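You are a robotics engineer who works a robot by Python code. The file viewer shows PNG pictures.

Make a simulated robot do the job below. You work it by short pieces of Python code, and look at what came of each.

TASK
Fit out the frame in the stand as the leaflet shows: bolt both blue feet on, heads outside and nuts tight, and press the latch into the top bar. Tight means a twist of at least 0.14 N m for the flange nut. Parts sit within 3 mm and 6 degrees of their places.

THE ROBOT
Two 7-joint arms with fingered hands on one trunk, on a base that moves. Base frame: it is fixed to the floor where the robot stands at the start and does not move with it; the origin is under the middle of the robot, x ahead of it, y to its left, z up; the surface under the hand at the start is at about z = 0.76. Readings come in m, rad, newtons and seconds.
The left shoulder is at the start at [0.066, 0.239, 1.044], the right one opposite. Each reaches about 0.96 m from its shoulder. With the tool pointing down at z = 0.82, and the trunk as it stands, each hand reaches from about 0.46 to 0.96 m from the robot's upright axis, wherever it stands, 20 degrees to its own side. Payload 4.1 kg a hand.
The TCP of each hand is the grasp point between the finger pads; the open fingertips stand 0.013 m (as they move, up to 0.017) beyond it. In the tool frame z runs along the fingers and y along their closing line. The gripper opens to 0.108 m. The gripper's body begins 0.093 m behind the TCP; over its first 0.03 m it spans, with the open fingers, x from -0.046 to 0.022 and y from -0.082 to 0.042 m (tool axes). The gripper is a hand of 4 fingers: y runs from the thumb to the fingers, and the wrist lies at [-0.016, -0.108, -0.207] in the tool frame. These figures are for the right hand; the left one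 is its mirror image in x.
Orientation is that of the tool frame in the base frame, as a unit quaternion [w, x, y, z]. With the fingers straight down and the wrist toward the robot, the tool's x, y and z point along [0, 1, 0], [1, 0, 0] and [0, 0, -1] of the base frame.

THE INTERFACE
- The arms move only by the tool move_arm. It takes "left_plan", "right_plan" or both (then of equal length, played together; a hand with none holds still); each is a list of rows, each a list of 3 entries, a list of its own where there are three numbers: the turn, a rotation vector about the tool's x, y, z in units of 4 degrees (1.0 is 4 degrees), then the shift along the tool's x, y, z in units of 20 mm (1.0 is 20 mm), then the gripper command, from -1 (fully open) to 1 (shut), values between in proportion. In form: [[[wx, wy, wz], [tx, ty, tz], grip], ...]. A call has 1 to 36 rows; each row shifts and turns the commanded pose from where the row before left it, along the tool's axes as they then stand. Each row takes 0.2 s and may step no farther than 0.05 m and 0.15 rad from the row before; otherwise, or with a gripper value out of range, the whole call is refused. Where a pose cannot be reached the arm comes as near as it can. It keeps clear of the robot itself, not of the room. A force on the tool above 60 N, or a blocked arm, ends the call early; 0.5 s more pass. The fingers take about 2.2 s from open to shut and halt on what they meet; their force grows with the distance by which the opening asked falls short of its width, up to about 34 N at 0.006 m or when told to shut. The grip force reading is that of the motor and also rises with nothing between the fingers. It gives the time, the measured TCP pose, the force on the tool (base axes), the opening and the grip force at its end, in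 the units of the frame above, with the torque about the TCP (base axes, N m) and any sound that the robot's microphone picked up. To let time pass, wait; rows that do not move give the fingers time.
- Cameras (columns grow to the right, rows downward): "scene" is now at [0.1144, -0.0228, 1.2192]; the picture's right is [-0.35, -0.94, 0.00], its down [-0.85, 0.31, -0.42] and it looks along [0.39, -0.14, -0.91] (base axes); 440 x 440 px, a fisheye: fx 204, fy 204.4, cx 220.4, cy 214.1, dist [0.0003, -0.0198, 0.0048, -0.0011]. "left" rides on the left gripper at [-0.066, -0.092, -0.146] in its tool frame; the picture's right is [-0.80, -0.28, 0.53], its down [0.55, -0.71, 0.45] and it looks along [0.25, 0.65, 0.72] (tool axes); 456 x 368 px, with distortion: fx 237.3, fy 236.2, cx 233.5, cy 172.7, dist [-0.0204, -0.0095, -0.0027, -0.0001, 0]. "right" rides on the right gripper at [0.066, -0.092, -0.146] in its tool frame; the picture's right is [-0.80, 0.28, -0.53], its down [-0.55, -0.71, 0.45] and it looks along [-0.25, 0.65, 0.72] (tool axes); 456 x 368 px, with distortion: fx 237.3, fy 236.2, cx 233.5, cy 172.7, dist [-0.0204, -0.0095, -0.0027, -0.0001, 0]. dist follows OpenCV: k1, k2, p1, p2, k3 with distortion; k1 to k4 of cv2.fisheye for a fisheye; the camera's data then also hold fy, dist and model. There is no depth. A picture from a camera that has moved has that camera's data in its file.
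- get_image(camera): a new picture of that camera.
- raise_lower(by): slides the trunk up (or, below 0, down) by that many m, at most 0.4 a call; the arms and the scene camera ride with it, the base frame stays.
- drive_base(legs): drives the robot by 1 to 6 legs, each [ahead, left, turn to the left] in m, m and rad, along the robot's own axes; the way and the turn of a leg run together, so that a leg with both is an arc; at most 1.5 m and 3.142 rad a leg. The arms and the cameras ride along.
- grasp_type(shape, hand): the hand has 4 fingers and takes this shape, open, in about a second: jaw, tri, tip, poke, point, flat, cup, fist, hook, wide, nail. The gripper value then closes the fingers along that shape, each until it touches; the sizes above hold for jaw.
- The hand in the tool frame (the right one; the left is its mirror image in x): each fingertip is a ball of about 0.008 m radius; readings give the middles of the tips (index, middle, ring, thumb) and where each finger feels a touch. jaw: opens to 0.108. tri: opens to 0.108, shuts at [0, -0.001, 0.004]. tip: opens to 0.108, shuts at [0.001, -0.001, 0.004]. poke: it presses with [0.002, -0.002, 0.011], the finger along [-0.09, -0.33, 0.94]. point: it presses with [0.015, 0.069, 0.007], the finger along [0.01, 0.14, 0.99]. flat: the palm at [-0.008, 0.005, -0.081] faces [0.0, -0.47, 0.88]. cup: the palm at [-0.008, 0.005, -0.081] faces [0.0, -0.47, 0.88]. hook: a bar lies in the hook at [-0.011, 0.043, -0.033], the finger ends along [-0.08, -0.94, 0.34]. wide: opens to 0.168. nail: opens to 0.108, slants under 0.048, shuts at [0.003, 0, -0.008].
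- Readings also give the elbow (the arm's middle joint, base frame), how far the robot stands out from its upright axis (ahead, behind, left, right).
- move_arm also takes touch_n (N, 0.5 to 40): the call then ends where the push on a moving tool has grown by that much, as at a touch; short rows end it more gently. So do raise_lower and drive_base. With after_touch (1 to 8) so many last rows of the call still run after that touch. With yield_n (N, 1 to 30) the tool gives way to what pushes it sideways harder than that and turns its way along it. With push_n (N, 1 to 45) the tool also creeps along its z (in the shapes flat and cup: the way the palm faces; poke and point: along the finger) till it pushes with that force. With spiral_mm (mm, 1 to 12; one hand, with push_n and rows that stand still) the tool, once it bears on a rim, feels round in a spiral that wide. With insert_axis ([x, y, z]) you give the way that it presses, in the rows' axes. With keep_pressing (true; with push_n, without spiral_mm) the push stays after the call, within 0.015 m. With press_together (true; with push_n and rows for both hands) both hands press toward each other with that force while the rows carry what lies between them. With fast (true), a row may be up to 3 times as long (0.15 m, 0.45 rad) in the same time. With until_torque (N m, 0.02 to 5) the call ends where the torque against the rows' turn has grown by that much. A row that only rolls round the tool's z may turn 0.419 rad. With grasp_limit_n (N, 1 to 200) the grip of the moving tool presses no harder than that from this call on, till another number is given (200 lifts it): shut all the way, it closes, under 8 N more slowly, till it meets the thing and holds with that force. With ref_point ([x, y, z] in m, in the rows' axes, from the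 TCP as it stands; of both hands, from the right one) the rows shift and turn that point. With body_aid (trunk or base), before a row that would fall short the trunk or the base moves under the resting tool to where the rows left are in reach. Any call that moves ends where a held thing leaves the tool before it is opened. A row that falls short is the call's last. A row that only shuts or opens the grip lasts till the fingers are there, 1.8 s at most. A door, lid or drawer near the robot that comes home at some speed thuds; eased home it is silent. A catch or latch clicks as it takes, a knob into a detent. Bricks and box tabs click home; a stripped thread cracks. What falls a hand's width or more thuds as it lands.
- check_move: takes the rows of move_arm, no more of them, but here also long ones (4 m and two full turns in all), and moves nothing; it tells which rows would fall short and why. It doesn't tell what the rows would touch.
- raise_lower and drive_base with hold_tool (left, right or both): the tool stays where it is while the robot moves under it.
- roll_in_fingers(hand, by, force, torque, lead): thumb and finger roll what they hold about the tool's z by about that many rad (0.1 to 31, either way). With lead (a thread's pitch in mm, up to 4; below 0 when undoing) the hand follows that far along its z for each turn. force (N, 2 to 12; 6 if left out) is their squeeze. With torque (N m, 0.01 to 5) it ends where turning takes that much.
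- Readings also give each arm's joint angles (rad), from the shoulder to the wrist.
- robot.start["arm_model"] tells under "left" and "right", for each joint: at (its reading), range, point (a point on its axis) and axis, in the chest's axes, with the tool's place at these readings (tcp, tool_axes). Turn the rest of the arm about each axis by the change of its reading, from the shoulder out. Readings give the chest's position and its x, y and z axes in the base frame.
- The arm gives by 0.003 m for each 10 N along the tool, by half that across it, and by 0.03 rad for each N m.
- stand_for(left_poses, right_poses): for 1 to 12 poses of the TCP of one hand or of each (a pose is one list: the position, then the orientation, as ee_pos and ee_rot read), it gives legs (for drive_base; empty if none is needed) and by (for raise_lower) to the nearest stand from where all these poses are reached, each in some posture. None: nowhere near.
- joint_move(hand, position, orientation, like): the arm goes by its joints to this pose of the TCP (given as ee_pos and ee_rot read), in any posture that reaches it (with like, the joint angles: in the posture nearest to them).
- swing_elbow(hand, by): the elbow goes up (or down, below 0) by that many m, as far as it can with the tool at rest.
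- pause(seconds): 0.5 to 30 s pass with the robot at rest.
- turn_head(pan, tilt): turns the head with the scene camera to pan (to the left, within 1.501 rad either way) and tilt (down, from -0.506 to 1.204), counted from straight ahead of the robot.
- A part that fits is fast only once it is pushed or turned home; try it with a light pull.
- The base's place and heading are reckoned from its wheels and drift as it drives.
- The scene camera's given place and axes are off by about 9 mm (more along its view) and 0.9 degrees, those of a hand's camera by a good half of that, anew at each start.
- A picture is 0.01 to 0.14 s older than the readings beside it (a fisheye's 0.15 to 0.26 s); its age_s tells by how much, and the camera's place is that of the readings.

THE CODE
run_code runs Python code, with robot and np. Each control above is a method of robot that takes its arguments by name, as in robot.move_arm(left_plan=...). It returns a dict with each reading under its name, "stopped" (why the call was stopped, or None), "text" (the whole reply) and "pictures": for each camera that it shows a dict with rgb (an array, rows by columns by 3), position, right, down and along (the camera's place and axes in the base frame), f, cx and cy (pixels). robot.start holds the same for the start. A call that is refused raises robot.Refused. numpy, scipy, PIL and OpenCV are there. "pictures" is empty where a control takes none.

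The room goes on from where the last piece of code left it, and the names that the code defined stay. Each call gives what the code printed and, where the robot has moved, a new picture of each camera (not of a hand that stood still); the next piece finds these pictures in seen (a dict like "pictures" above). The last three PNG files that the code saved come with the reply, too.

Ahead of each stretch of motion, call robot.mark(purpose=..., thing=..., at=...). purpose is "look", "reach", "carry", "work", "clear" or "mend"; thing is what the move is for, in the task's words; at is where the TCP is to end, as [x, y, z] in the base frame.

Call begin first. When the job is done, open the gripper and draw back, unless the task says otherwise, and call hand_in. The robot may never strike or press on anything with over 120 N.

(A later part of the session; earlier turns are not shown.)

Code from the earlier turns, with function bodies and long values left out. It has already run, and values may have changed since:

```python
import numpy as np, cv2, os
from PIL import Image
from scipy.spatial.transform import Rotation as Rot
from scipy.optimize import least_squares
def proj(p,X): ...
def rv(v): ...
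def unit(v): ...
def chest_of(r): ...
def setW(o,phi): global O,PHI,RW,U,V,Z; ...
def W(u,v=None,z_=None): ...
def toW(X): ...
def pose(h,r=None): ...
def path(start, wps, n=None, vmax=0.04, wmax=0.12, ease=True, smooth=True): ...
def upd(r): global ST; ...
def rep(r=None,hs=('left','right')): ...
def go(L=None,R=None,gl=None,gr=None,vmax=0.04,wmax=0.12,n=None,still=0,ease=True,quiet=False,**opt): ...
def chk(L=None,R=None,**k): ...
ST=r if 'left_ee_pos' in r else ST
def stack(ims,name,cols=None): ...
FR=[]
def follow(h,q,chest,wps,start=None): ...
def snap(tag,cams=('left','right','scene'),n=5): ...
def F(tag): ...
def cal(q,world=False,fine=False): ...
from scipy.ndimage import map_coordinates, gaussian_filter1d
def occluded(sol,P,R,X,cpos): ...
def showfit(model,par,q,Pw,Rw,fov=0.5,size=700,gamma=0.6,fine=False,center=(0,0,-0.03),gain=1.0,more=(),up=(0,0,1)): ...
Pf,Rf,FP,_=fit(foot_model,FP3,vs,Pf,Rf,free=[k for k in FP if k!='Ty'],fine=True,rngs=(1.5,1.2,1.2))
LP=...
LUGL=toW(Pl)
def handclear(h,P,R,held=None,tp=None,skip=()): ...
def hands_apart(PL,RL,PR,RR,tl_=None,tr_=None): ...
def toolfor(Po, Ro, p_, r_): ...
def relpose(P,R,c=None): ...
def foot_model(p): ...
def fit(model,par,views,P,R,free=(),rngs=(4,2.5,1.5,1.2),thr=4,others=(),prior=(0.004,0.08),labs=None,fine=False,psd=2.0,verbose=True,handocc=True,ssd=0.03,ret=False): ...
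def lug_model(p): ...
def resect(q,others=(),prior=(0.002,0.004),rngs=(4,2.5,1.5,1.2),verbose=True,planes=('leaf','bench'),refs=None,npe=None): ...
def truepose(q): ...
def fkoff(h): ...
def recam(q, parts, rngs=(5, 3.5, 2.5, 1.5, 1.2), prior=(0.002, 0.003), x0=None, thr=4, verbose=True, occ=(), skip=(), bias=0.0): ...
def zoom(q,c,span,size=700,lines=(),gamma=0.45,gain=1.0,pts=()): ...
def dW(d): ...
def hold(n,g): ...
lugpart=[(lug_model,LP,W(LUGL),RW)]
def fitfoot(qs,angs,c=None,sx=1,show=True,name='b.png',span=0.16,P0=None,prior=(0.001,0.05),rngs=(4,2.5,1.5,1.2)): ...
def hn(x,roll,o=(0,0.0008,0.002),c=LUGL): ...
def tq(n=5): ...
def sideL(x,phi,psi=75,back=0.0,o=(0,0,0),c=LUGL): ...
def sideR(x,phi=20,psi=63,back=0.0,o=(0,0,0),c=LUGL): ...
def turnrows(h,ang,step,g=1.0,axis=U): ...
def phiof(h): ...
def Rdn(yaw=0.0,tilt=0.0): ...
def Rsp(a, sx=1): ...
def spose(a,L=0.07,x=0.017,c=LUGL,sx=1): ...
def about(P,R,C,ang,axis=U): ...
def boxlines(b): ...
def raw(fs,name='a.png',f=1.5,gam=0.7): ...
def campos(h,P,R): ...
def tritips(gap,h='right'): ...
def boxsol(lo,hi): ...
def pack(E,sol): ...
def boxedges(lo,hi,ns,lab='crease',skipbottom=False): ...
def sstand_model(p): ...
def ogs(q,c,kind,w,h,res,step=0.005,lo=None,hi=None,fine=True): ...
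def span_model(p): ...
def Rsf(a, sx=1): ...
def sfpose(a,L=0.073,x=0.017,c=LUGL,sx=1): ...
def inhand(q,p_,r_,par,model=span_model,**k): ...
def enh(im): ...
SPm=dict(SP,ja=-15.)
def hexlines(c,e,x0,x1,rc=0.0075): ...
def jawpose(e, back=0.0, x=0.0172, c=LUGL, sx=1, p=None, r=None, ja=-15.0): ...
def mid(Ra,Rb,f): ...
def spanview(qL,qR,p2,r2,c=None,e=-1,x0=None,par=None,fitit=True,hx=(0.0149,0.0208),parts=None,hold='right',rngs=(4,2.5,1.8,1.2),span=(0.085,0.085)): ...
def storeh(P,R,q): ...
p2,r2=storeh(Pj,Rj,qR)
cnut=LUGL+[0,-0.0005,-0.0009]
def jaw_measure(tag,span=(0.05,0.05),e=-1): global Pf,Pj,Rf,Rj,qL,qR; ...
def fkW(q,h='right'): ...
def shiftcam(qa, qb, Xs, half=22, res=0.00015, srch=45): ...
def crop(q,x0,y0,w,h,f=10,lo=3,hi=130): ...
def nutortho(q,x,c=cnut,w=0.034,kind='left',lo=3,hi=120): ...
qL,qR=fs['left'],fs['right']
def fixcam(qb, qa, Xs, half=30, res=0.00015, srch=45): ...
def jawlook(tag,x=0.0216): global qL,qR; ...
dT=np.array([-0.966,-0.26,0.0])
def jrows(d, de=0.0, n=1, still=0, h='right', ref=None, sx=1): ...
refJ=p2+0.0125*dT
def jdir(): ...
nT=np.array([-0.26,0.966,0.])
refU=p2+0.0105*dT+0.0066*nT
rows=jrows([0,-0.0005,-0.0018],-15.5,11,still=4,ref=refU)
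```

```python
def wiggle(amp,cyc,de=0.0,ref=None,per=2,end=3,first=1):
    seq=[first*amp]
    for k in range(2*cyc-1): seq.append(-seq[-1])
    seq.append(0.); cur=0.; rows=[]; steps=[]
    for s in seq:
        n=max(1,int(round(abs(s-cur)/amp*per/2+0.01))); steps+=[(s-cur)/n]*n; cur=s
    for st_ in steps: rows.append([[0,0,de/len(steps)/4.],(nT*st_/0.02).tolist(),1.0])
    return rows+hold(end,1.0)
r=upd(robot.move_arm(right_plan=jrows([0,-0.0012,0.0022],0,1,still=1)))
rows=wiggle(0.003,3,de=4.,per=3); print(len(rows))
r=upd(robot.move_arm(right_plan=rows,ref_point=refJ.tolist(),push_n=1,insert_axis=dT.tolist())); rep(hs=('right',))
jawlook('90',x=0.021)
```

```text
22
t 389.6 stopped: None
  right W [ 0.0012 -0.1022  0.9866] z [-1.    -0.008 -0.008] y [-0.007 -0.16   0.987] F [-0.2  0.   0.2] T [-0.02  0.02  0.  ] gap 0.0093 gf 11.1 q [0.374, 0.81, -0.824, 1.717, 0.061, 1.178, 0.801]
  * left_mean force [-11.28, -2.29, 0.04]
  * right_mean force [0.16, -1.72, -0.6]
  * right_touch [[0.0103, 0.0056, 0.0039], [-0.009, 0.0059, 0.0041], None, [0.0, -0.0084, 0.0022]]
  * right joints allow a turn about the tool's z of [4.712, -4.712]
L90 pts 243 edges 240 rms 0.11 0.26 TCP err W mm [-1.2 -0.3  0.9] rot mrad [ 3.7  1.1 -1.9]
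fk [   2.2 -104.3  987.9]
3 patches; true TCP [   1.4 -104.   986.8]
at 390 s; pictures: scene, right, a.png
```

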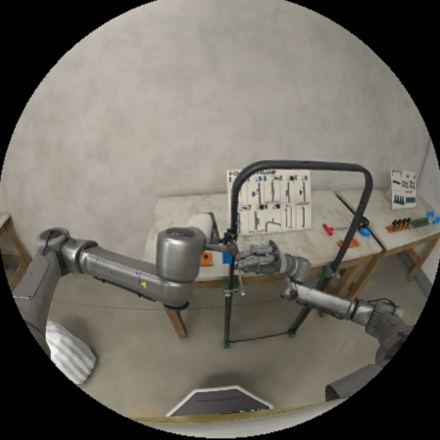

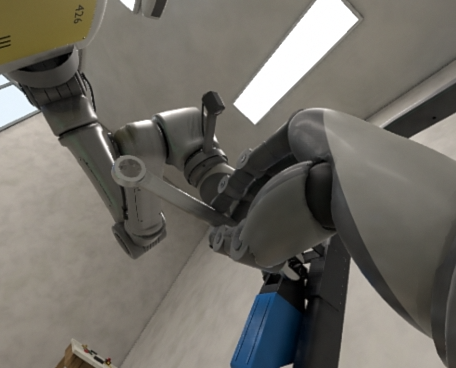

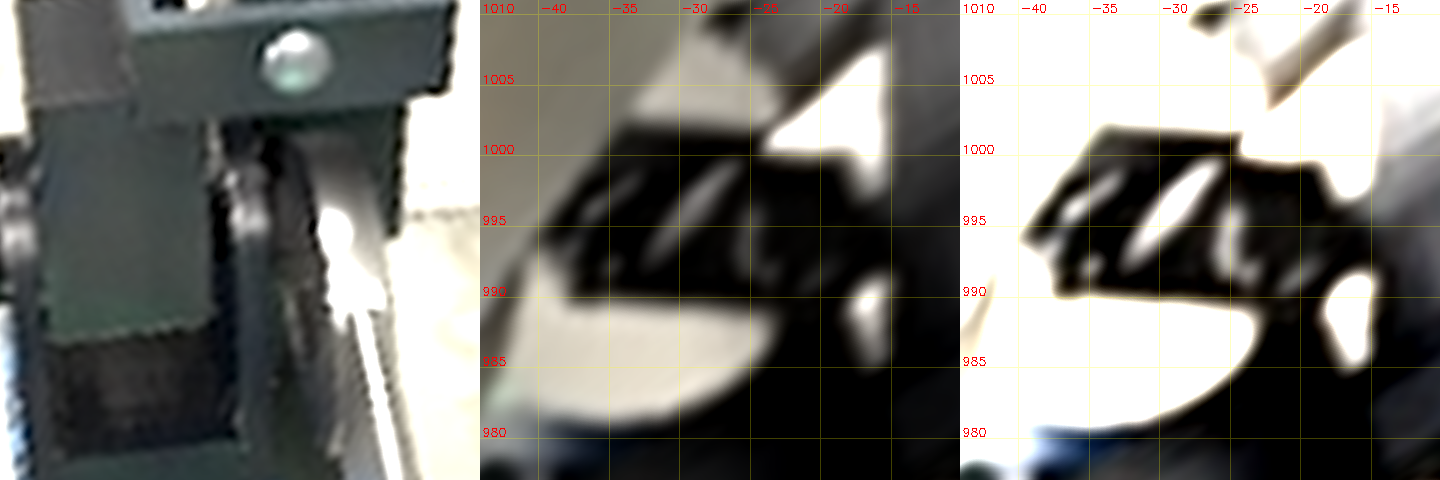

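```python
r=upd(robot.move_arm(right_plan=jrows([0.002,-0.0016,0.0],0,1,still=2)))
rows=wiggle(0.002,2,de=0.,per=3,end=4); print(len(rows))
r=upd(robot.move_arm(right_plan=rows,ref_point=refJ.tolist(),push_n=1.2,insert_axis=dT.tolist())); rep(hs=('right',))
jawlook('91',x=0.021)
```

```text
17
t 394.6 stopped: None
  right W [ 0.0032 -0.1005  0.9859] z [-1.    -0.009 -0.009] y [-0.008 -0.159  0.987] F [-0.2 -0.7 -0.5] T [ 0.03 -0.01  0.01] gap 0.0093 gf 11.5 q [0.372, 0.812, -0.822, 1.716, 0.061, 1.183, 0.803]
  * left_mean force [-10.74, -1.98, 0.15]
  * right_mean force [0.12, -1.85, -0.46]
  * right_touch [[0.0105, 0.0051, 0.0042], [-0.011, 0.0053, 0.0043], None, [0.0005, -0.0091, 0.0022]]
  * right joints allow a turn about the tool's z of [4.712, -4.712]
L91 pts 242 edges 241 rms 0.11 0.25 TCP err W mm [-1.2 -0.4  0.9] rot mrad [ 3.4  1.4 -1.8]
fk [   4.  -104.7  987.9]
3 patches; true TCP [   3.7 -104.2  986.2]
at 395 s; pictures: scene, a.png
```

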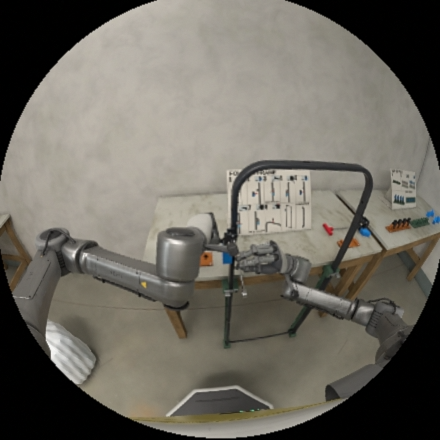

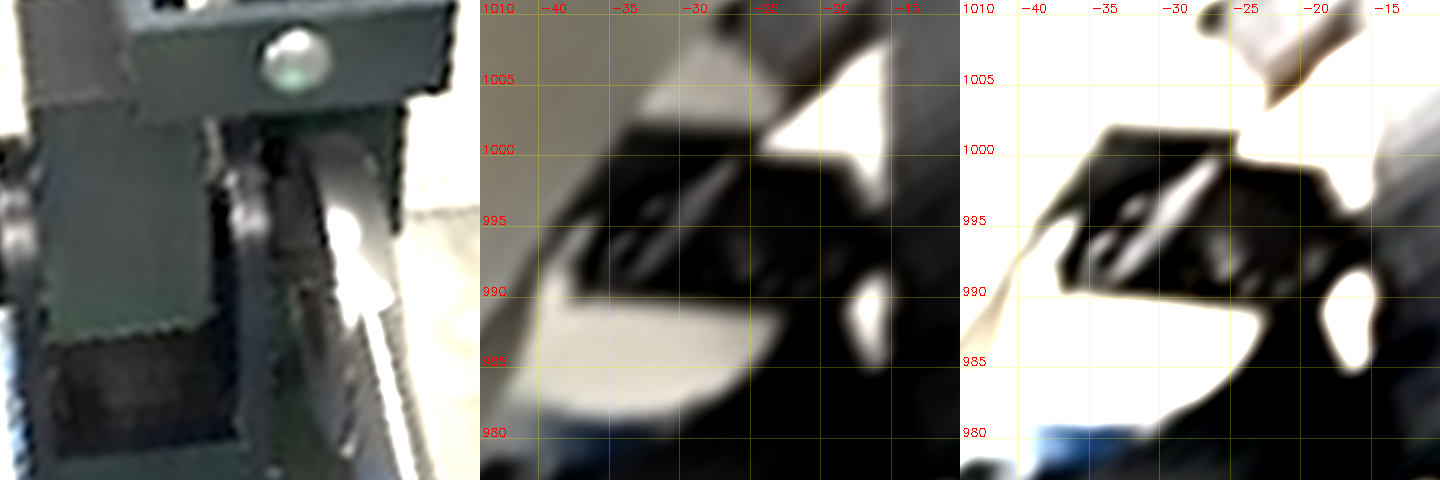

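```python
refJ=p2+0.0133*dT
P_,R_=pose('right'); C_=P_+R_@refJ
print(handclear('right',*about(P_,R_,C_,np.radians(36)),tp=ST['right_fingertips']))
rows=[]
for k in range(24): rows.append([[0,0,-34/24/4.],(nT*(0.0011*[1,-1,-1,1][k%4])/0.02+np.array([0,0,0.0015/24/0.02])).tolist(),1.0])
r=upd(robot.move_arm(right_plan=rows+hold(5,1.0),ref_point=refJ.tolist(),push_n=1.0,insert_axis=dT.tolist())); rep()
jawlook('92',x=0.021)
```

```text
(0.0144, 'th1-footL')
t 400.9 stopped: None
  left W [-0.0489 -0.0249  0.9989] z [ 0.303  0.341 -0.89 ] y [-0.005  0.934  0.357] F [-10.4  -0.1   0.9] T [-0.02 -0.01  0.03] gap 0.0004 gf 24.1 q [1.234, 0.621, -1.389, 2.318, 0.215, -1.613, 1.944]
  right W [ 0.001  -0.0822  0.9402] z [-1.    -0.004 -0.008] y [-0.003 -0.684  0.729] F [-0.2 -0.5 -1.3] T [0.08 0.01 0.01] gap 0.0094 gf 11.7 q [0.52, 0.71, -0.84, 1.377, -0.211, 1.562, 0.421]
  * left_mean force [-11.12, -1.66, 0.28]
  * right_mean force [0.19, -0.78, -0.35]
  * right_touch [[0.0088, 0.0048, 0.0043], [-0.0092, 0.0065, 0.0048], None, [0.0005, -0.0073, 0.0036]]
  * right joints allow a turn about the tool's z of [5.411, -4.014]
L92 pts 274 edges 241 rms 0.13 0.26 TCP err W mm [-0.6  0.3 -0.1] rot mrad [ 3.4  1.2 -1.9]
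fk [  1.3 -84.4 941.5]
no patches
at 401 s; pictures: scene, right, a.png
```

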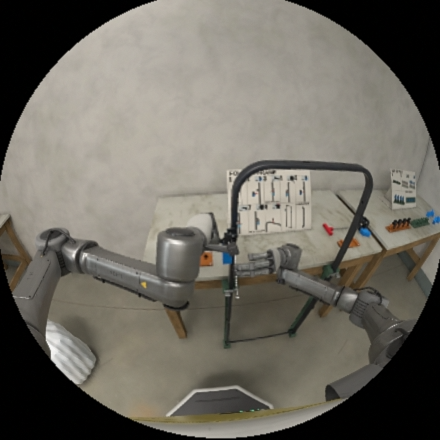

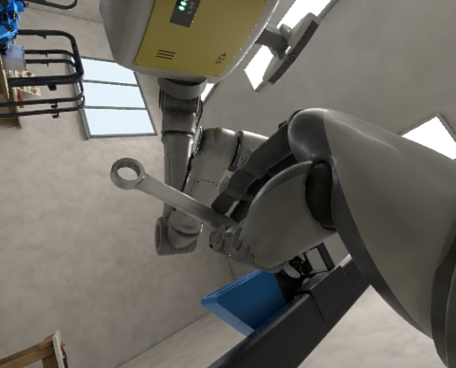

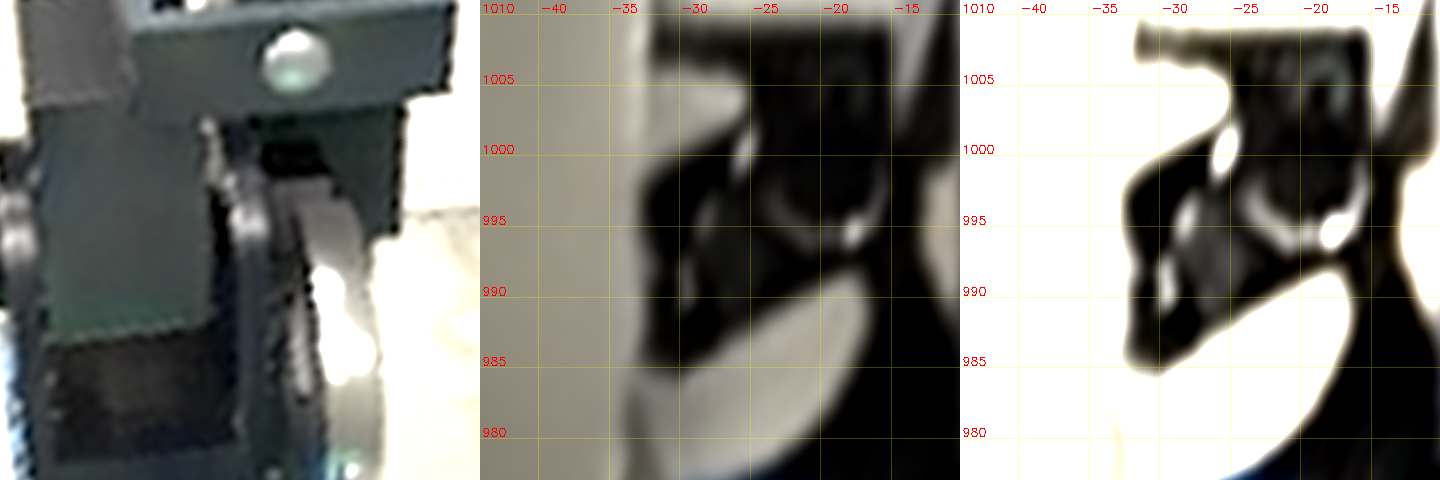

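```python
d_,n_=jdir(); f0=fkW(qR)[0]
r=upd(robot.move_arm(right_plan=jrows(-0.002*d_,0,1)+jrows(-0.0036*n_,0,1,still=2)))
hT=np.array([-1.,-0.03,0])
r=upd(robot.move_arm(right_plan=hold(12,1.0),push_n=1.5,insert_axis=hT.tolist())); rep(hs=('right',))
jawlook('93',x=0.021); f1=fkW(qR)[0]; print('along',(f1-f0)@d_*1000,'lateral',(f1-f0)@n_*1000)
```

```text
t 405.1 stopped: None
  right W [ 0.0013 -0.0821  0.9375] z [-1.    -0.004 -0.008] y [-0.003 -0.686  0.728] F [-0.5 -2.9 -1.2] T [ 0.11 -0.01  0.04] gap 0.0097 gf 11.3 q [0.518, 0.705, -0.841, 1.367, -0.215, 1.569, 0.414]
  * left_mean force [-11.16, -1.7, -0.05]
  * right_mean force [0.29, -1.69, -0.95]
  * right_touch [[0.0084, 0.0054, 0.0037], [-0.0104, 0.0061, 0.0045], None, [0.0016, -0.0082, 0.0027]]
  * right joints allow a turn about the tool's z of [5.411, -4.014]
L93 pts 288 edges 241 rms 0.14 0.26 TCP err W mm [-0.6  0.4 -0.2] rot mrad [ 3.5  1.1 -1.8]
fk [  1.3 -84.4 937.8]
1 patches; true TCP [  1.  -84.7 935.4]
along -1.6878659583578741 lateral -3.198469096199766
at 405 s; pictures: scene, right, a.png
```

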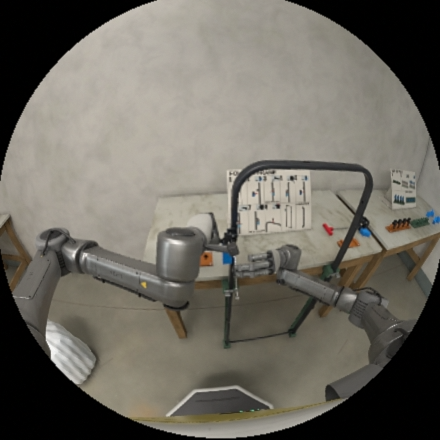

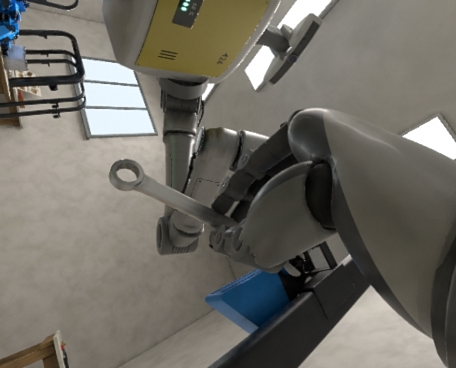

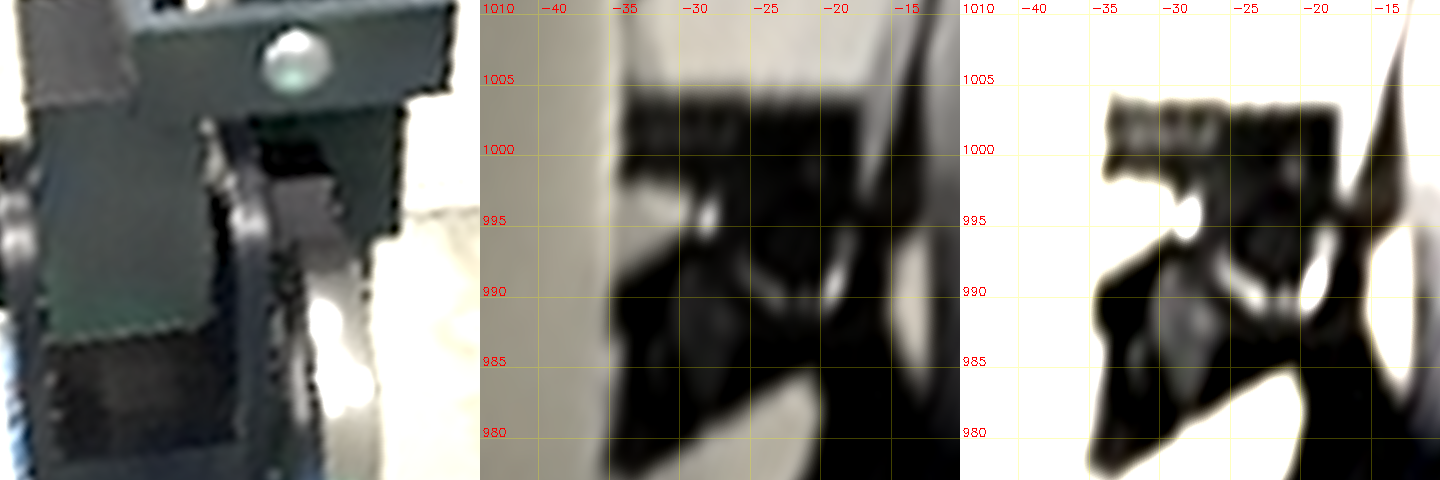

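```python
def ringfit(q,p_,r_,**k):
    q0=dict(q,e=np.zeros(6)); return inhand(q0,p_,r_,SPm,prior=(0.002,0.08),ssd=0.002,rngs=(6,4,2.5,1.8,1.2),**k)
pa,ra=p2,r2
for t in ('R77','R85','R90','R93'):
    pa,ra,_,PR=ringfit(F(t),pa,ra); print(t,pa.round(4),'normal in tool',ra[:,0].round(3),'handle',ra[:,2].round(3),'ring',(pa+ra@[0,0,-0.151]).round(4))
im=showfit(span_model,SPm,dict(F('R93'),e=np.zeros(6)),*PR,fov=0.25,size=700,fine=True,center=(0,0,-0.145),gamma=0.7)
Pf,Rf=fitfoot([qL],[-5,5,15],show=False,prior=(0.0005,0.1))
stack([im,showfit(foot_model,FP,qL,Pf,Rf,fov=0.6,fine=True,center=(0,0,-0.02))],'a.png')
```

```text
n [114] rms px 0.27 moved mm [ 0.6 -0.  -0.3] deg [-0.2  0.3  2.3] sd [0.38 0.11 0.26] [0.18 0.3  0.48] scale [0.] {}
R77 [-0.0713 -0.0077  0.0037] normal in tool [ 0.019 -0.036 -0.999] handle [-0.999 -0.044 -0.017] ring [ 0.0796 -0.0011  0.0063]
n [99] rms px 0.29 moved mm [ 5.  -2.   0.8] deg [-0.   5.2 10.2] sd [0.53 0.19 0.31] [0.19 0.46 0.76] scale [0.001] {}
R85 [-0.0694 -0.0065 -0.0013] normal in tool [ 0.116 -0.208 -0.971] handle [-0.993 -0.055 -0.107] ring [0.0805 0.0018 0.0148]
n [92] rms px 0.25 moved mm [ 0.9 -1.1  1.8] deg [1.6 0.6 0.9] sd [0.58 0.2  0.32] [0.14 0.5  0.77] scale [-0.] {}
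R90 [-0.0686 -0.0046 -0.0022] normal in tool [ 0.127 -0.222 -0.967] handle [-0.992 -0.031 -0.123] ring [0.0812 0.0001 0.0163]
n [104] rms px 0.29 moved mm [-3.3 -1.4  4. ] deg [  4.9  -5.8 -12.6] sd [0.46 0.23 0.23] [0.15 0.35 0.57] scale [-0.001] {}
R93 [-0.0704 -0.0006  0.0011] normal in tool [ 0.032 -0.003 -0.999] handle [-0.997  0.065 -0.032] ring [ 0.0802 -0.0105  0.0059]
-5 score 153.2 rel to lug mm [1.03 0.84 0.15] rot deg [-3.63 -0.12 -0.16]
5 score 152.9 rel to lug mm [1.03 0.81 0.13] rot deg [-3.33 -0.12 -0.1 ]
15 score 119.6 rel to lug mm [ 0.56 -0.6  -1.84] rot deg [ 4.63 -0.19 -2.28]
at 405 s; pictures: a.png
```

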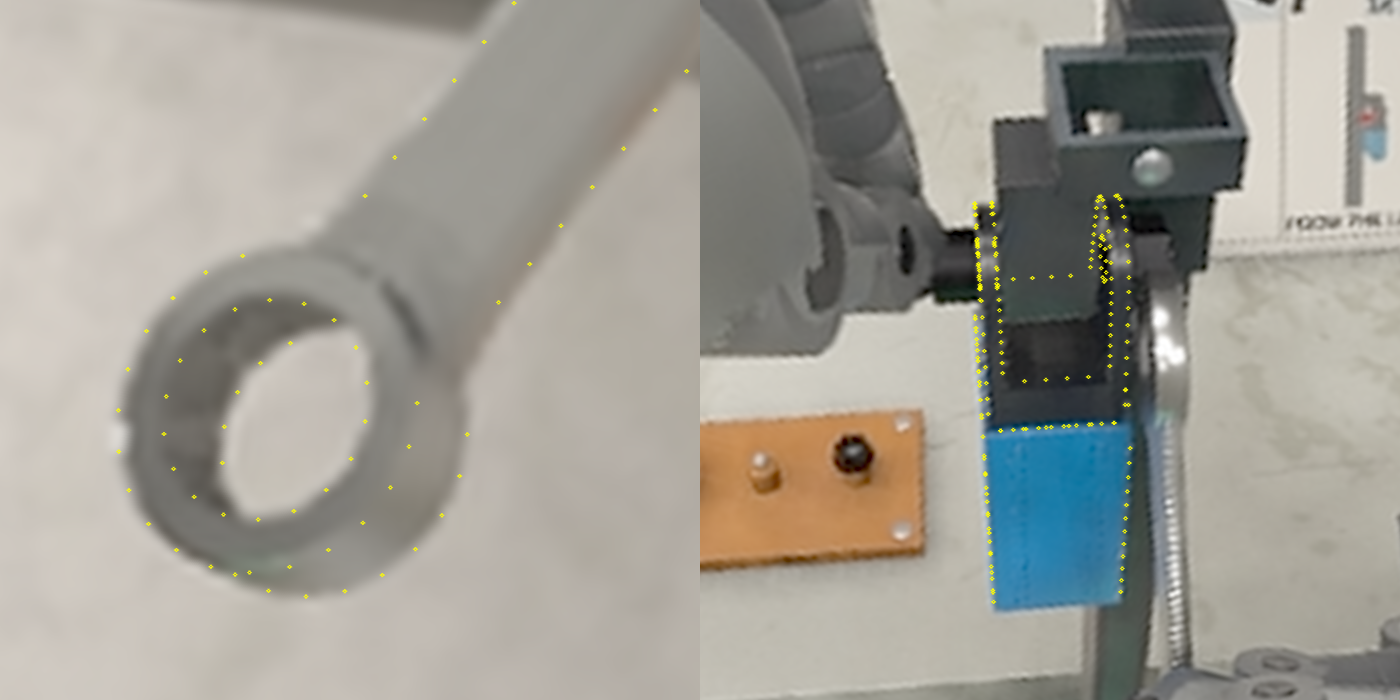

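```python
tags=['R77','R79','R80','R81','R82','R83','R84','R85','R86','R88','R89','R90','R91','R92','R93']
ims=[]
for t in tags:
    im=np.ascontiguousarray(crop(F(t),104,142,56,56,f=5,hi=200).astype(np.uint8)); cv2.putText(im,t,(5,20),0,0.7,(255,255,0),2); ims.append(im)
stack(ims,'a.png',5)
pa,ra=p2,r2
for t in tags:
    best=None
    for p_,r_ in ((p2,r2),(pa,ra)):
        q0=dict(F(t),e=np.zeros(6)); Pt,Rt=truepose(q0)
        P,R,_,ob=fit(span_model,SPm,[(q0,None)],Pt+Rt@p_,Rt@r_,fine=True,prior=(0.002,0.08),ssd=0.002,rngs=(6,4,2.5,1.8,1.2),verbose=False)
        sc=float(np.sum(ob[0][3]))
        if best is None or sc>best[0]: best=(sc,Rt.T@(P-Pt),Rt.T@R)
    sc,pa,ra=best; print(t,round(sc),'roll',round(np.degrees(ra[1,0]),1),'pitch',round(np.degrees(ra[0,0]),1),'yaw',round(np.degrees(ra[1,2]),1),'mid',((pa+ra@[0,0,-0.071])*1000).round(1))
```

```text
R77 103 roll -2.0 pitch 1.1 yaw -2.5 mid [-0.3 -4.6  4.9]
R79 83 roll -9.2 pitch 7.2 yaw -3.6 mid [ 2.  -2.   6.8]
R80 86 roll -21.3 pitch 7.8 yaw -4.6 mid [ 3.1 -3.1  5.6]
R81 100 roll -0.7 pitch -0.0 yaw -1.9 mid [-0.1 -5.1  4.3]
R82 96 roll 0.2 pitch -0.7 yaw -1.7 mid [ 0.4 -5.2  4.1]
R83 86 roll -9.7 pitch 2.4 yaw -2.0 mid [ 0.8 -4.2  3.5]
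R84 91 roll -10.7 pitch 6.6 yaw -3.7 mid [ 1.5 -2.6  6.1]
R85 89 roll -13.5 pitch 8.0 yaw -3.8 mid [ 1.7 -2.4  6.4]
R86 80 roll -11.6 pitch 5.7 yaw -2.6 mid [ 1.5 -2.9  5.7]
R88 81 roll -12.8 pitch 7.0 yaw -1.6 mid [ 1.5 -2.6  6.2]
R89 74 roll -10.4 pitch 8.9 yaw -1.5 mid [ 2.8 -1.6  7.5]
R90 88 roll -11.6 pitch 6.1 yaw -1.2 mid [ 2.  -3.1  5.4]
R91 87 roll -9.3 pitch 2.5 yaw -0.0 mid [ 1.2 -3.9  4.1]
R92 96 roll -0.8 pitch 1.8 yaw 2.7 mid [ 0.4 -5.3  3.5]
R93 98 roll 0.2 pitch 1.4 yaw 4.0 mid [ 0.3 -5.3  3.3]
at 405 s; pictures: a.png
```

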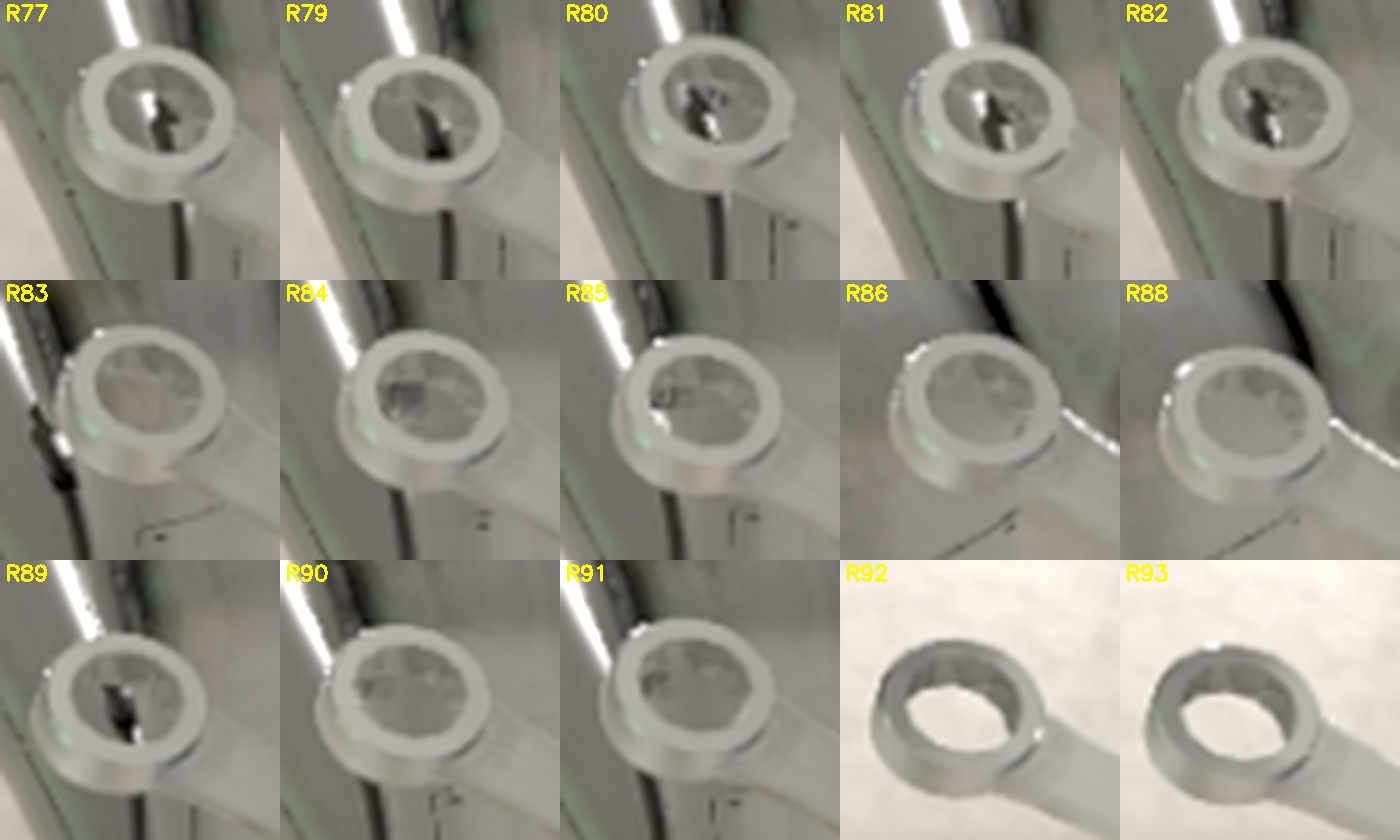

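```python
from scipy.special import erf
def nutangle(q,c=None,xs=(0.0158,0.0195),e0=2.,show=None,sx=1):
    c=cnut if c is None else c; cq=cal(q,fine=True); C=W(c+[sx*np.mean(xs),0,0]); dv=toW(cq['position'])-toW(C); el=np.arctan2(dv[2],-dv[1]); D=np.hypot(dv[1],dv[2])
    up=np.array([0,np.sin(el),np.cos(el)]); s=np.arange(-10.5,10.6,0.1); prof=[]
    lin=(np.clip(q['rgb'],0,255)).mean(2)
    for x in np.linspace(*xs,9):
        uv=proj(cq,np.array([W(c+[sx*x,0,0]+up*k/1000) for k in s])); prof.append(map_coordinates(lin,[uv[:,1],uv[:,0]],order=3))
    y=np.mean(prof,0)
    def edges(e,c0,rc):
        a=np.radians(e+60*np.arange(-3,4))-el; t=rc*np.sin(a)/(1-rc*np.cos(a)/D/1000); vis=np.cos(a)>-0.5; t=np.sort(t[vis])[:4] if vis.sum()>=4 else None; return t+c0
    def basis(x):
        t=edges(x[0],x[1],x[2]); B=[np.ones_like(s),s*(s>8),s*(s<-8)]
        for k in t: B.append(0.5*((1+x[4])*erf((s-k)/x[3]/1.414)-x[4]*erf((s-k)/(2.2*x[3])/1.414)))
        return np.array(B).T
    def res(x):
        B=basis(x); return np.r_[B@np.linalg.lstsq(B,y,rcond=None)[0]-y,(x[2]-7.4)*10,(x[4]-0.5)*3]
    best=min((least_squares(res,[e0,c0,7.4,0.45,0.5],x_scale=[1,.1,.1,.05,.1]) for c0 in (-1,0,1)),key=lambda r_:r_.cost)
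    print(q['tag'],'el',round(np.degrees(el),1),'e,centre,rc,sig,sharp',best.x.round(2),'rms',round(np.sqrt(2*best.cost/len(s)),2))
    return s,y,y+best.fun[:len(s)]
out=[nutangle(F(t)) for t in ('L65','L74','L75')]+[nutangle(F('L93'),xs=(0.0155,0.017))]
im=np.full((600,1300,3),255,np.uint8)
for k,(s,y,m) in enumerate(out):
    for a,col in((y,(0,0,0)),(m,(255,0,0))): cv2.polylines(im,[np.c_[(k%2)*650+325+s*30,(k//2)*300+290-a*4].astype(np.int32)],False,col,1)
Image.fromarray(im).save('a.png')
lsol=(lug_model(LP)[3],W(LUGL),RW)
for t in ('L74','L77','L79','L82','L83','L84','L86','L89','L91','L93'):
    q=F(t); res_=[]
    for a in(-6,-2,2,6):
        P_,R_,_,ob=fit(foot_model,FP,[(q,None)],W(LUGL+[0.001,0.0003,-0.0004]),RW@rv([np.radians(a),0,0]),fine=True,others=[lsol],rngs=(4,2.5,1.5,1.2),prior=(0.0006,0.1),verbose=False,ssd=0.004)
        res_.append((float(np.sum(ob[0][3])),P_,R_))
    sc,P_,R_=max(res_,key=lambda x:x[0]); print(t,round(sc),end=' '); relpose(P_,R_)
```

```text
L65 el 40.0 e,centre,rc,sig,sharp [-9.35  2.01  7.6   0.54  2.06] rms 1.35
L74 el 40.0 e,centre,rc,sig,sharp [-10.21   1.88   7.7    0.56   2.68] rms 1.55
L75 el 39.8 e,centre,rc,sig,sharp [-3.44  0.77  6.98  0.55  2.87] rms 1.25
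L93 el 40.0 e,centre,rc,sig,sharp [-15.09  -2.24   8.16   0.74   1.79] rms 2.07
L74 123 rel to lug mm [ 0.82 -0.43 -0.3 ] rot deg [1.56 0.03 1.21]
L77 124 rel to lug mm [ 0.83 -0.83 -0.45] rot deg [ 2.55 -0.26  0.33]
L79 131 rel to lug mm [1.33 1.27 0.31] rot deg [ 2.96 -0.71 -0.5 ]
L82 128 rel to lug mm [ 1.39  0.18 -0.63] rot deg [ 4.12 -0.85 -1.24]
L83 142 rel to lug mm [ 0.83  0.19 -0.07] rot deg [ 4.48 -1.55  2.28]
L84 138 rel to lug mm [ 1.19 -0.12 -0.19] rot deg [ 1.54 -0.16 -1.21]
L86 152 rel to lug mm [1.   1.   0.84] rot deg [-1.8  -0.13 -0.18]
L89 153 rel to lug mm [0.99 1.09 0.58] rot deg [-2.73 -0.06 -0.15]
L91 153 rel to lug mm [1.05 0.8  0.57] rot deg [-3.1  -0.1  -0.08]
L93 155 rel to lug mm [1.21 0.39 0.43] rot deg [-2.51 -0.29 -1.53]
at 405 s; pictures: a.png
```

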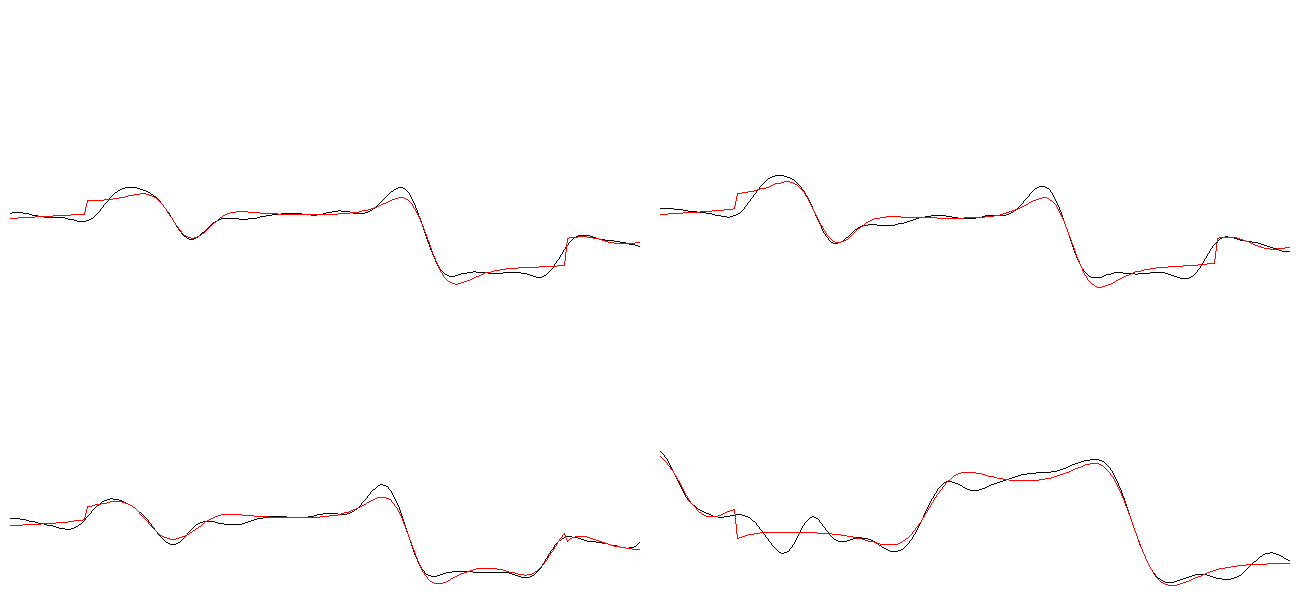

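```python
cnut=LUGL+[0,0.0,-0.0005]
pa2=pa.copy(); pa2[2]=0.0035
zz=unit(np.array([ra[0,2],ra[1,2],0])); xx=np.array([0,0,-1.]); ra2=np.c_[xx,np.cross(zz,xx),zz]
P_,R_=pose('right'); d_,n_=jdir()
ws=[(P_-dW(0.003*d_),R_)]+[jawpose(e,0.0165,x=0.0186,c=cnut,p=pa2,r=ra2) for e in (-20,-8,5)]
print([toW(w[0]).round(4) for w in ws])
robot.mark(purpose='mend',thing='spanner',at=ws[-1][0].tolist())
go(R=ws,vmax=0.01,wmax=0.1,still=3)
jawlook('94',x=0.021)
```

```text
[array([ 0.0013, -0.0847,  0.9361]), array([ 0.0003, -0.0987,  0.9527]), array([ 0.0003, -0.1057,  0.9695]), array([ 0.0003, -0.1092,  0.9888])]
t 408.0 stopped: None
  right W [ 0.0005 -0.1083  0.9895] z [-1.    -0.005  0.   ] y [ 0.001 -0.098  0.995] F [-0.5 -3.8 -0.7] T [ 0.02  0.01 -0.03] gap 0.0093 gf 11.3 q [0.339, 0.81, -0.81, 1.763, 0.079, 1.129, 0.831]
  * left_mean force [-11.05, -1.47, -0.14]
  * right_mean force [0.47, -3.41, -0.57]
  * right_touch [[0.0087, 0.0047, 0.004], [-0.0088, 0.0044, 0.0032], None, [0.0, -0.0085, 0.0032]]
  * right joints allow a turn about the tool's z of [4.538, -4.712]
L94 pts 243 edges 244 rms 0.1 0.26 TCP err W mm [-0.6  0.5 -0.3] rot mrad [ 3.8  1.3 -1.5]
fk [   0.9 -110.8  990.8]
3 patches; true TCP [   0.7 -110.2  989.1]
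at 408 s; pictures: scene, right, a.png
```

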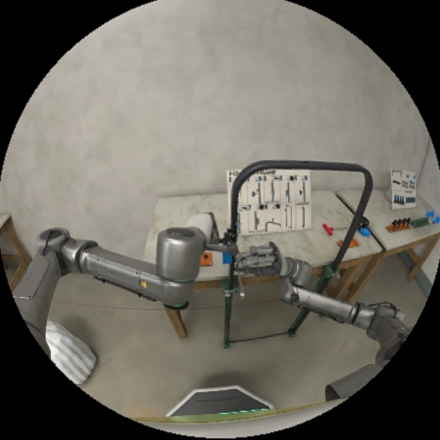

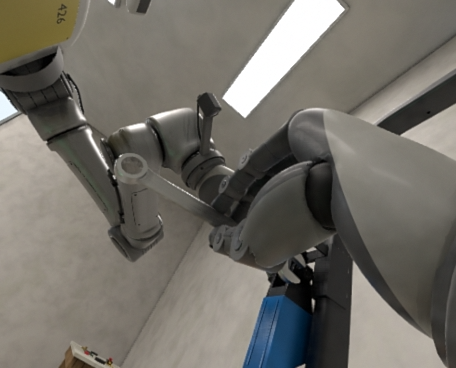

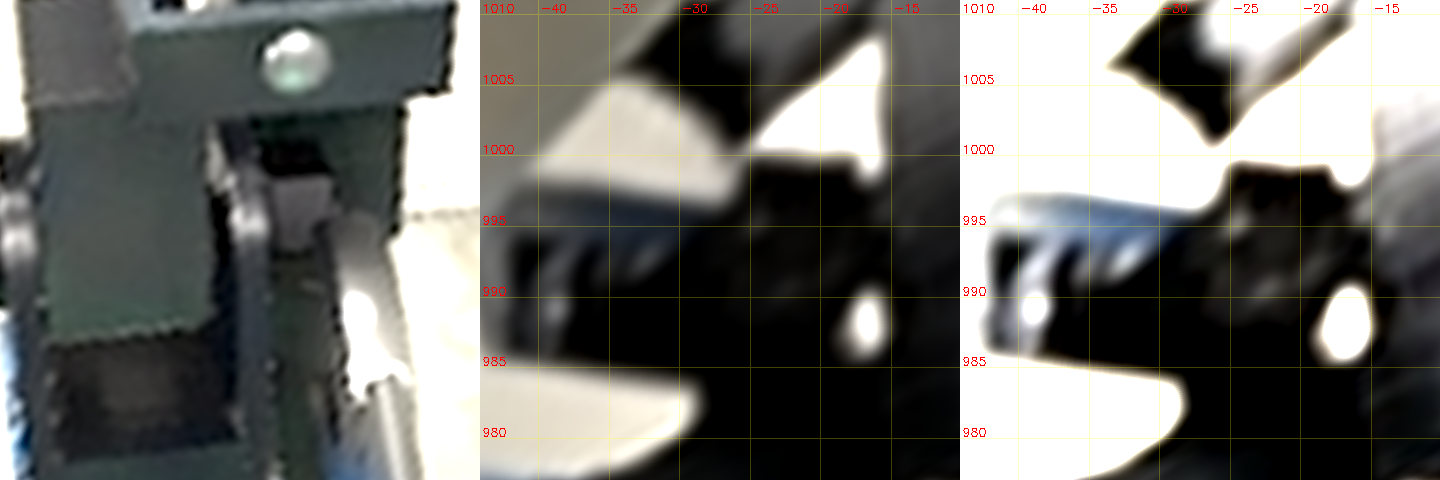

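```python
def ringpose(b,x,o=(0,0),c=None,sx=1,p=None,r=None):
    # ring on the bolt's axis at x (mid-plane); handle b deg below the horizontal front
    c=cnut if c is None else c; p=p2 if p is None else p; r=r2 if r is None else r
    b=np.radians(b); zl=np.array([0,-np.cos(b),-np.sin(b)]); xl=np.array([sx*1.,0,0]); Ro=RW@np.c_[xl,np.cross(zl,xl),zl]
    Pr=W(c+[sx*x,o[0],o[1]]); return toolfor(Pr+Ro@[0,0,0.151],Ro,p,r)
zz=unit(np.array([-1,-0.035,0])); xx=np.array([0,0,-1.]); r3=np.c_[xx,np.cross(zz,xx),zz]; p3=np.array([-0.0712,-0.0072,0.0038])
Pe,Re=ringpose(30,0.031,(-0.008,0),p=p3,r=r3); print(toW(Pe),(RW.T@Re).round(2).T.tolist())
P_,R_=pose('right'); ang=Rot.from_matrix(R_.T@Re).as_rotvec(); print(ang)
ws=[(P_+dW([0.002,-0.012,0.001]),R_),(W(0.04,-0.135,0.985),mid(R_,Re,0.12)),(W(0.06,-0.135,0.975),mid(R_,Re,0.5)),(W(0.045,-0.125,0.962),mid(R_,Re,0.85)),(Pe+dW([0.008,-0.008,0]),Re),(Pe,Re)]
heldS=span_model(SPm)[0][::4]@r3.T+p3; tr_=ST['right_fingertips']; pl_=pose('left'); ch=chest_of(ST)
n=path(pose('right'),ws,None,0.012,0.14); ps=path(pose('right'),ws,n,0.012,0.14); print(n)
print([handclear('right',*x,held=heldS,tp=tr_) for x in ps[::2]])
print([hands_apart(*pl_,*x,tl_=ST['left_fingertips'],tr_=tr_) for x in ps[::3]])
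for x in follow('right',np.array(ST['right_joint angles']),ch,ws+[ringpose(b,0.019,p=p3,r=r3) for b in (45,10,-15)]): print('   ',x)
chk(R=ws,vmax=0.012,wmax=0.14)
```

```text
[ 0.013  -0.0972  0.9505] [[0.0, 0.85, 0.53], [0.0, 0.53, -0.85], [-1.0, -0.0, 0.0]]
[-0.0071 -0.0025  2.6813]
24
[(0.0029, 'held-footL'), (0.0178, 'held-footL'), (0.0403, 'held-footL'), (0.0489, 'held-footL'), (0.0589, 'held-footL'), (0.0724, 'held-footL'), (0.0869, 'held-footL'), (0.0829, 'f1-footL'), (0.0754, 'held-tubeL'), (0.0509, 'held-tubeL'), (0.0223, 'held-tubeL'), (0.0128, 'held-tubeL')]
[(0.0469, 'th0-f3'), (0.0759, 'th0-f3'), (0.0937, 'th0-f3'), (0.1031, 'th0-f3'), (0.1072, 'th0-f1'), (0.1015, 'th0-f1'), (0.0988, 'th0-f1'), (0.084, 'th0-th1')]
    (array([ 0.32,  0.82, -0.81,  1.79,  0.07,  1.12,  0.83]), np.float64(0.0), (np.float64(0.085), 'wr-lugL'), (array([ 0.4 , -0.37,  0.92]), array([ 0.21, -0.09,  0.88])))
    (array([ 0.18,  0.93, -0.78,  1.92,  0.22,  1.  ,  0.97]), np.float64(0.0), (np.float64(0.1), 'wr-lugL'), (array([ 0.43, -0.42,  0.93]), array([ 0.25, -0.14,  0.88])))
    (array([-0.06,  1.1 , -0.62,  2.31,  0.71,  0.31,  1.37]), np.float64(0.0), (np.float64(0.135), 'wr-lugL'), (array([ 0.48, -0.5 ,  0.98]), array([ 0.27, -0.23,  0.92])))
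    (array([-0.03,  1.06, -0.38,  2.5 ,  1.03, -0.54,  2.  ]), np.float64(0.0), (np.float64(0.137), 'wr-lugL'), (array([ 0.47, -0.48,  0.97]), array([ 0.25, -0.22,  1.01])))
    (array([ 0.19,  1.06, -0.45,  2.45,  1.24, -0.78,  2.29]), np.float64(0.0), (np.float64(0.101), 'wr-lugL'), (array([ 0.47, -0.42,  0.98]), array([ 0.23, -0.18,  1.03])))
    (array([ 0.22,  1.03, -0.47,  2.43,  1.22, -0.8 ,  2.31]), np.float64(0.0), (np.float64(0.09), 'wr-lugL'), (array([ 0.46, -0.41,  0.98]), array([ 0.22, -0.17,  1.03])))
    (array([ 0.18,  0.92, -0.52,  2.37,  1.  , -0.68,  2.12]), np.float64(0.0), (np.float64(0.074), 'wr-lugL'), (array([ 0.44, -0.42,  0.94]), array([ 0.21, -0.17,  1.  ])))
    (array([ 0.39,  1.07, -0.45,  2.42,  1.52, -0.97,  2.55]), np.float64(0.0), (np.float64(0.074), 'wr-lugL'), (array([ 0.46, -0.36,  1.01]), array([ 0.21, -0.14,  1.08])))
    (array([ 0.57,  1.09, -0.42,  2.29,  1.95, -1.16,  2.76]), np.float64(0.0), (np.float64(0.066), 'wr-top'), (array([ 0.46, -0.32,  1.04]), array([ 0.21, -0.09,  1.12])))
24 rows: every row is in reach
at 408 s; pictures: scene
```

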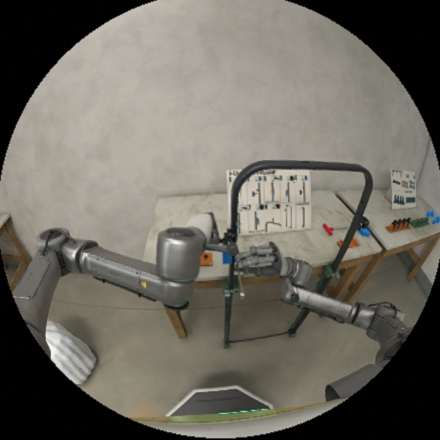

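```python
robot.mark(purpose='mend',thing='spanner',at=ws[-1][0].tolist())
go(R=ws,vmax=0.012,wmax=0.14,still=3)
fs=snap('95',('left','right'),n=8); qL,qR=fs['left'],fs['right']; resect(qL); print((fkW(qR)[0]*1000).round(1))
raw([qL,qR])
```

```text
t 413.9 stopped: None
  right W [ 0.0119 -0.099   0.9493] z [-1.     0.006  0.002] y [ 0.002  0.535 -0.845] F [-0.6 -0.6 -0.7] T [ 0.02 -0.03 -0.01] gap 0.0093 gf 10.9 q [0.202, 1.026, -0.459, 2.449, 1.194, -0.798, 2.314]
  * left_mean force [-11.63, -1.93, 0.47]
  * right_mean force [-0.16, 0.31, -0.87]
  * right_touch [[0.0102, 0.0066, 0.0038], [-0.0091, 0.005, 0.0037], None, [-0.0001, -0.0084, 0.0035]]
  * right joints allow a turn about the tool's z of [2.094, -6.283]
L95 pts 318 edges 247 rms 0.15 0.26 TCP err W mm [-0.5  0.5 -0.2] rot mrad [ 3.5  1.2 -1.4]
[  12.5 -101.8  950.4]
at 414 s; pictures: scene, right, a.png
```

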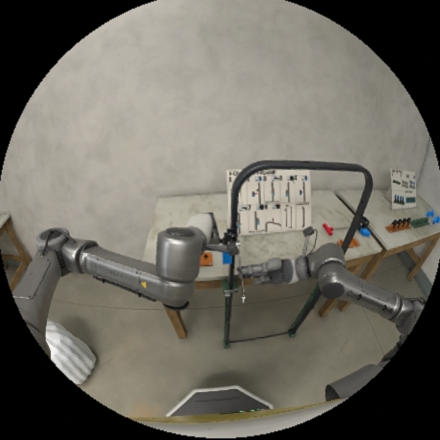

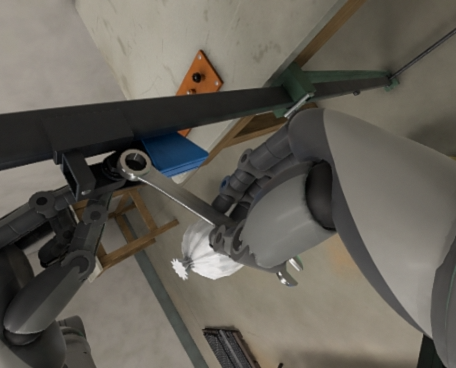

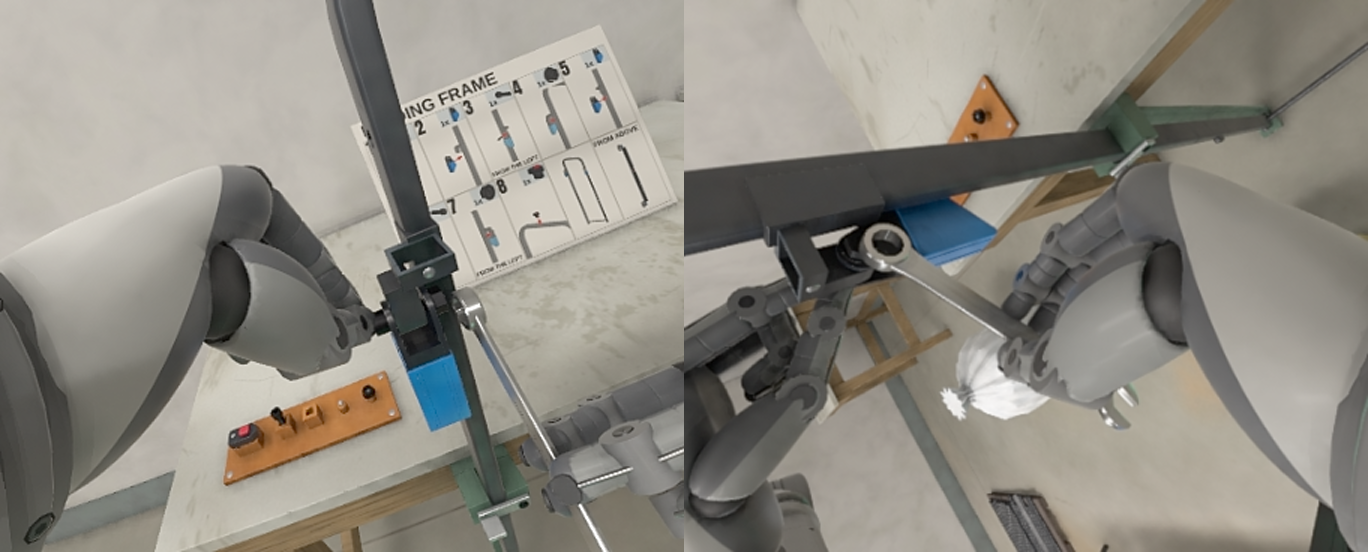

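```python
def ringview(qL,qR,x0=None,e=5,fitcam=True,span=(0.055,0.055),rngs=(4,2.5,1.8,1.2),prior=(0.0015,0.015)):
    global p3,r3
    parts=lugpart+[(foot_model,FP,Pf,Rf)]
    Pt,Rt=pose('right'); sp=(span_model(SPm)[3],Pt+Rt@p3,Rt@r3)
    if fitcam: recam(qR,parts,x0=x0,rngs=(5,3.5,2.5,1.5,1.2) if x0 is None else (3,2,1.5,1.2),occ=[sp])
    Pt,Rt=truepose(qR); P,R=Pt+Rt@p3,Rt@r3
    P,R,_,_=fit(span_model,SPm,[(qL,None),(qR,None)],P,R,fine=True,prior=prior,ssd=0.002,rngs=rngs,others=[(m(p_)[3],P_,R_) for m,p_,P_,R_ in parts])
    Pr=P+R@[0,0,-0.151]; zl=RW.T@R[:,2]
    print('ring rel. nut mm',((toW(Pr)-cnut)*1000).round(2),'b',round(np.degrees(np.arctan2(-zl[2],-zl[1])),1),'normal',(RW.T@R[:,0]).round(3),'in hand',(Rt.T@(Pr-Pt)).round(4))
    ln=hexlines(cnut,e,0.0149,0.0206); X=span_model(SPm); Xw=X[0]@R.T+P; cc=(Pr+W(cnut+[0.018,0,0]))/2; ims=[]
    for q,s_ in zip((qL,qR),span):
        ok=~occluded(X[3],P,R,Xw,cal(q,fine=True)['position']); ims.append(zoom(q,cc,s_,lines=ln,pts=[(x,0) for x in Xw[ok]],gamma=0.5))
    ims+=[zoom(q,cc,s_,gamma=0.5) for q,s_ in zip((qL,qR),span)]
    stack(ims,'a.png',2); return P,R
Pf,Rf=W(LUGL+[0.00105,0.0007,0.0004]),RW@rv([np.radians(-2.8),0,0])
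Pj,Rj=ringview(qL,qR)
```

```text
n 169 rms 0.29 TCP err W mm [ 0.3  0.3 -3. ] rot mrad [ 2.3 -1.5  4.1]
n [72, 93] rms px 0.28 moved mm [-1.5  1.1 -0.6] deg [-0.1 -0.2  1. ] sd [0.12 0.08 0.11] [0.06 0.06 0.28] scale [-0.    -0.001] {}
ring rel. nut mm [29.35 -8.64 -4.41] b 30.4 normal [ 1.    -0.013  0.013] in hand [ 0.0803 -0.0006  0.0049]
at 414 s; pictures: a.png
```

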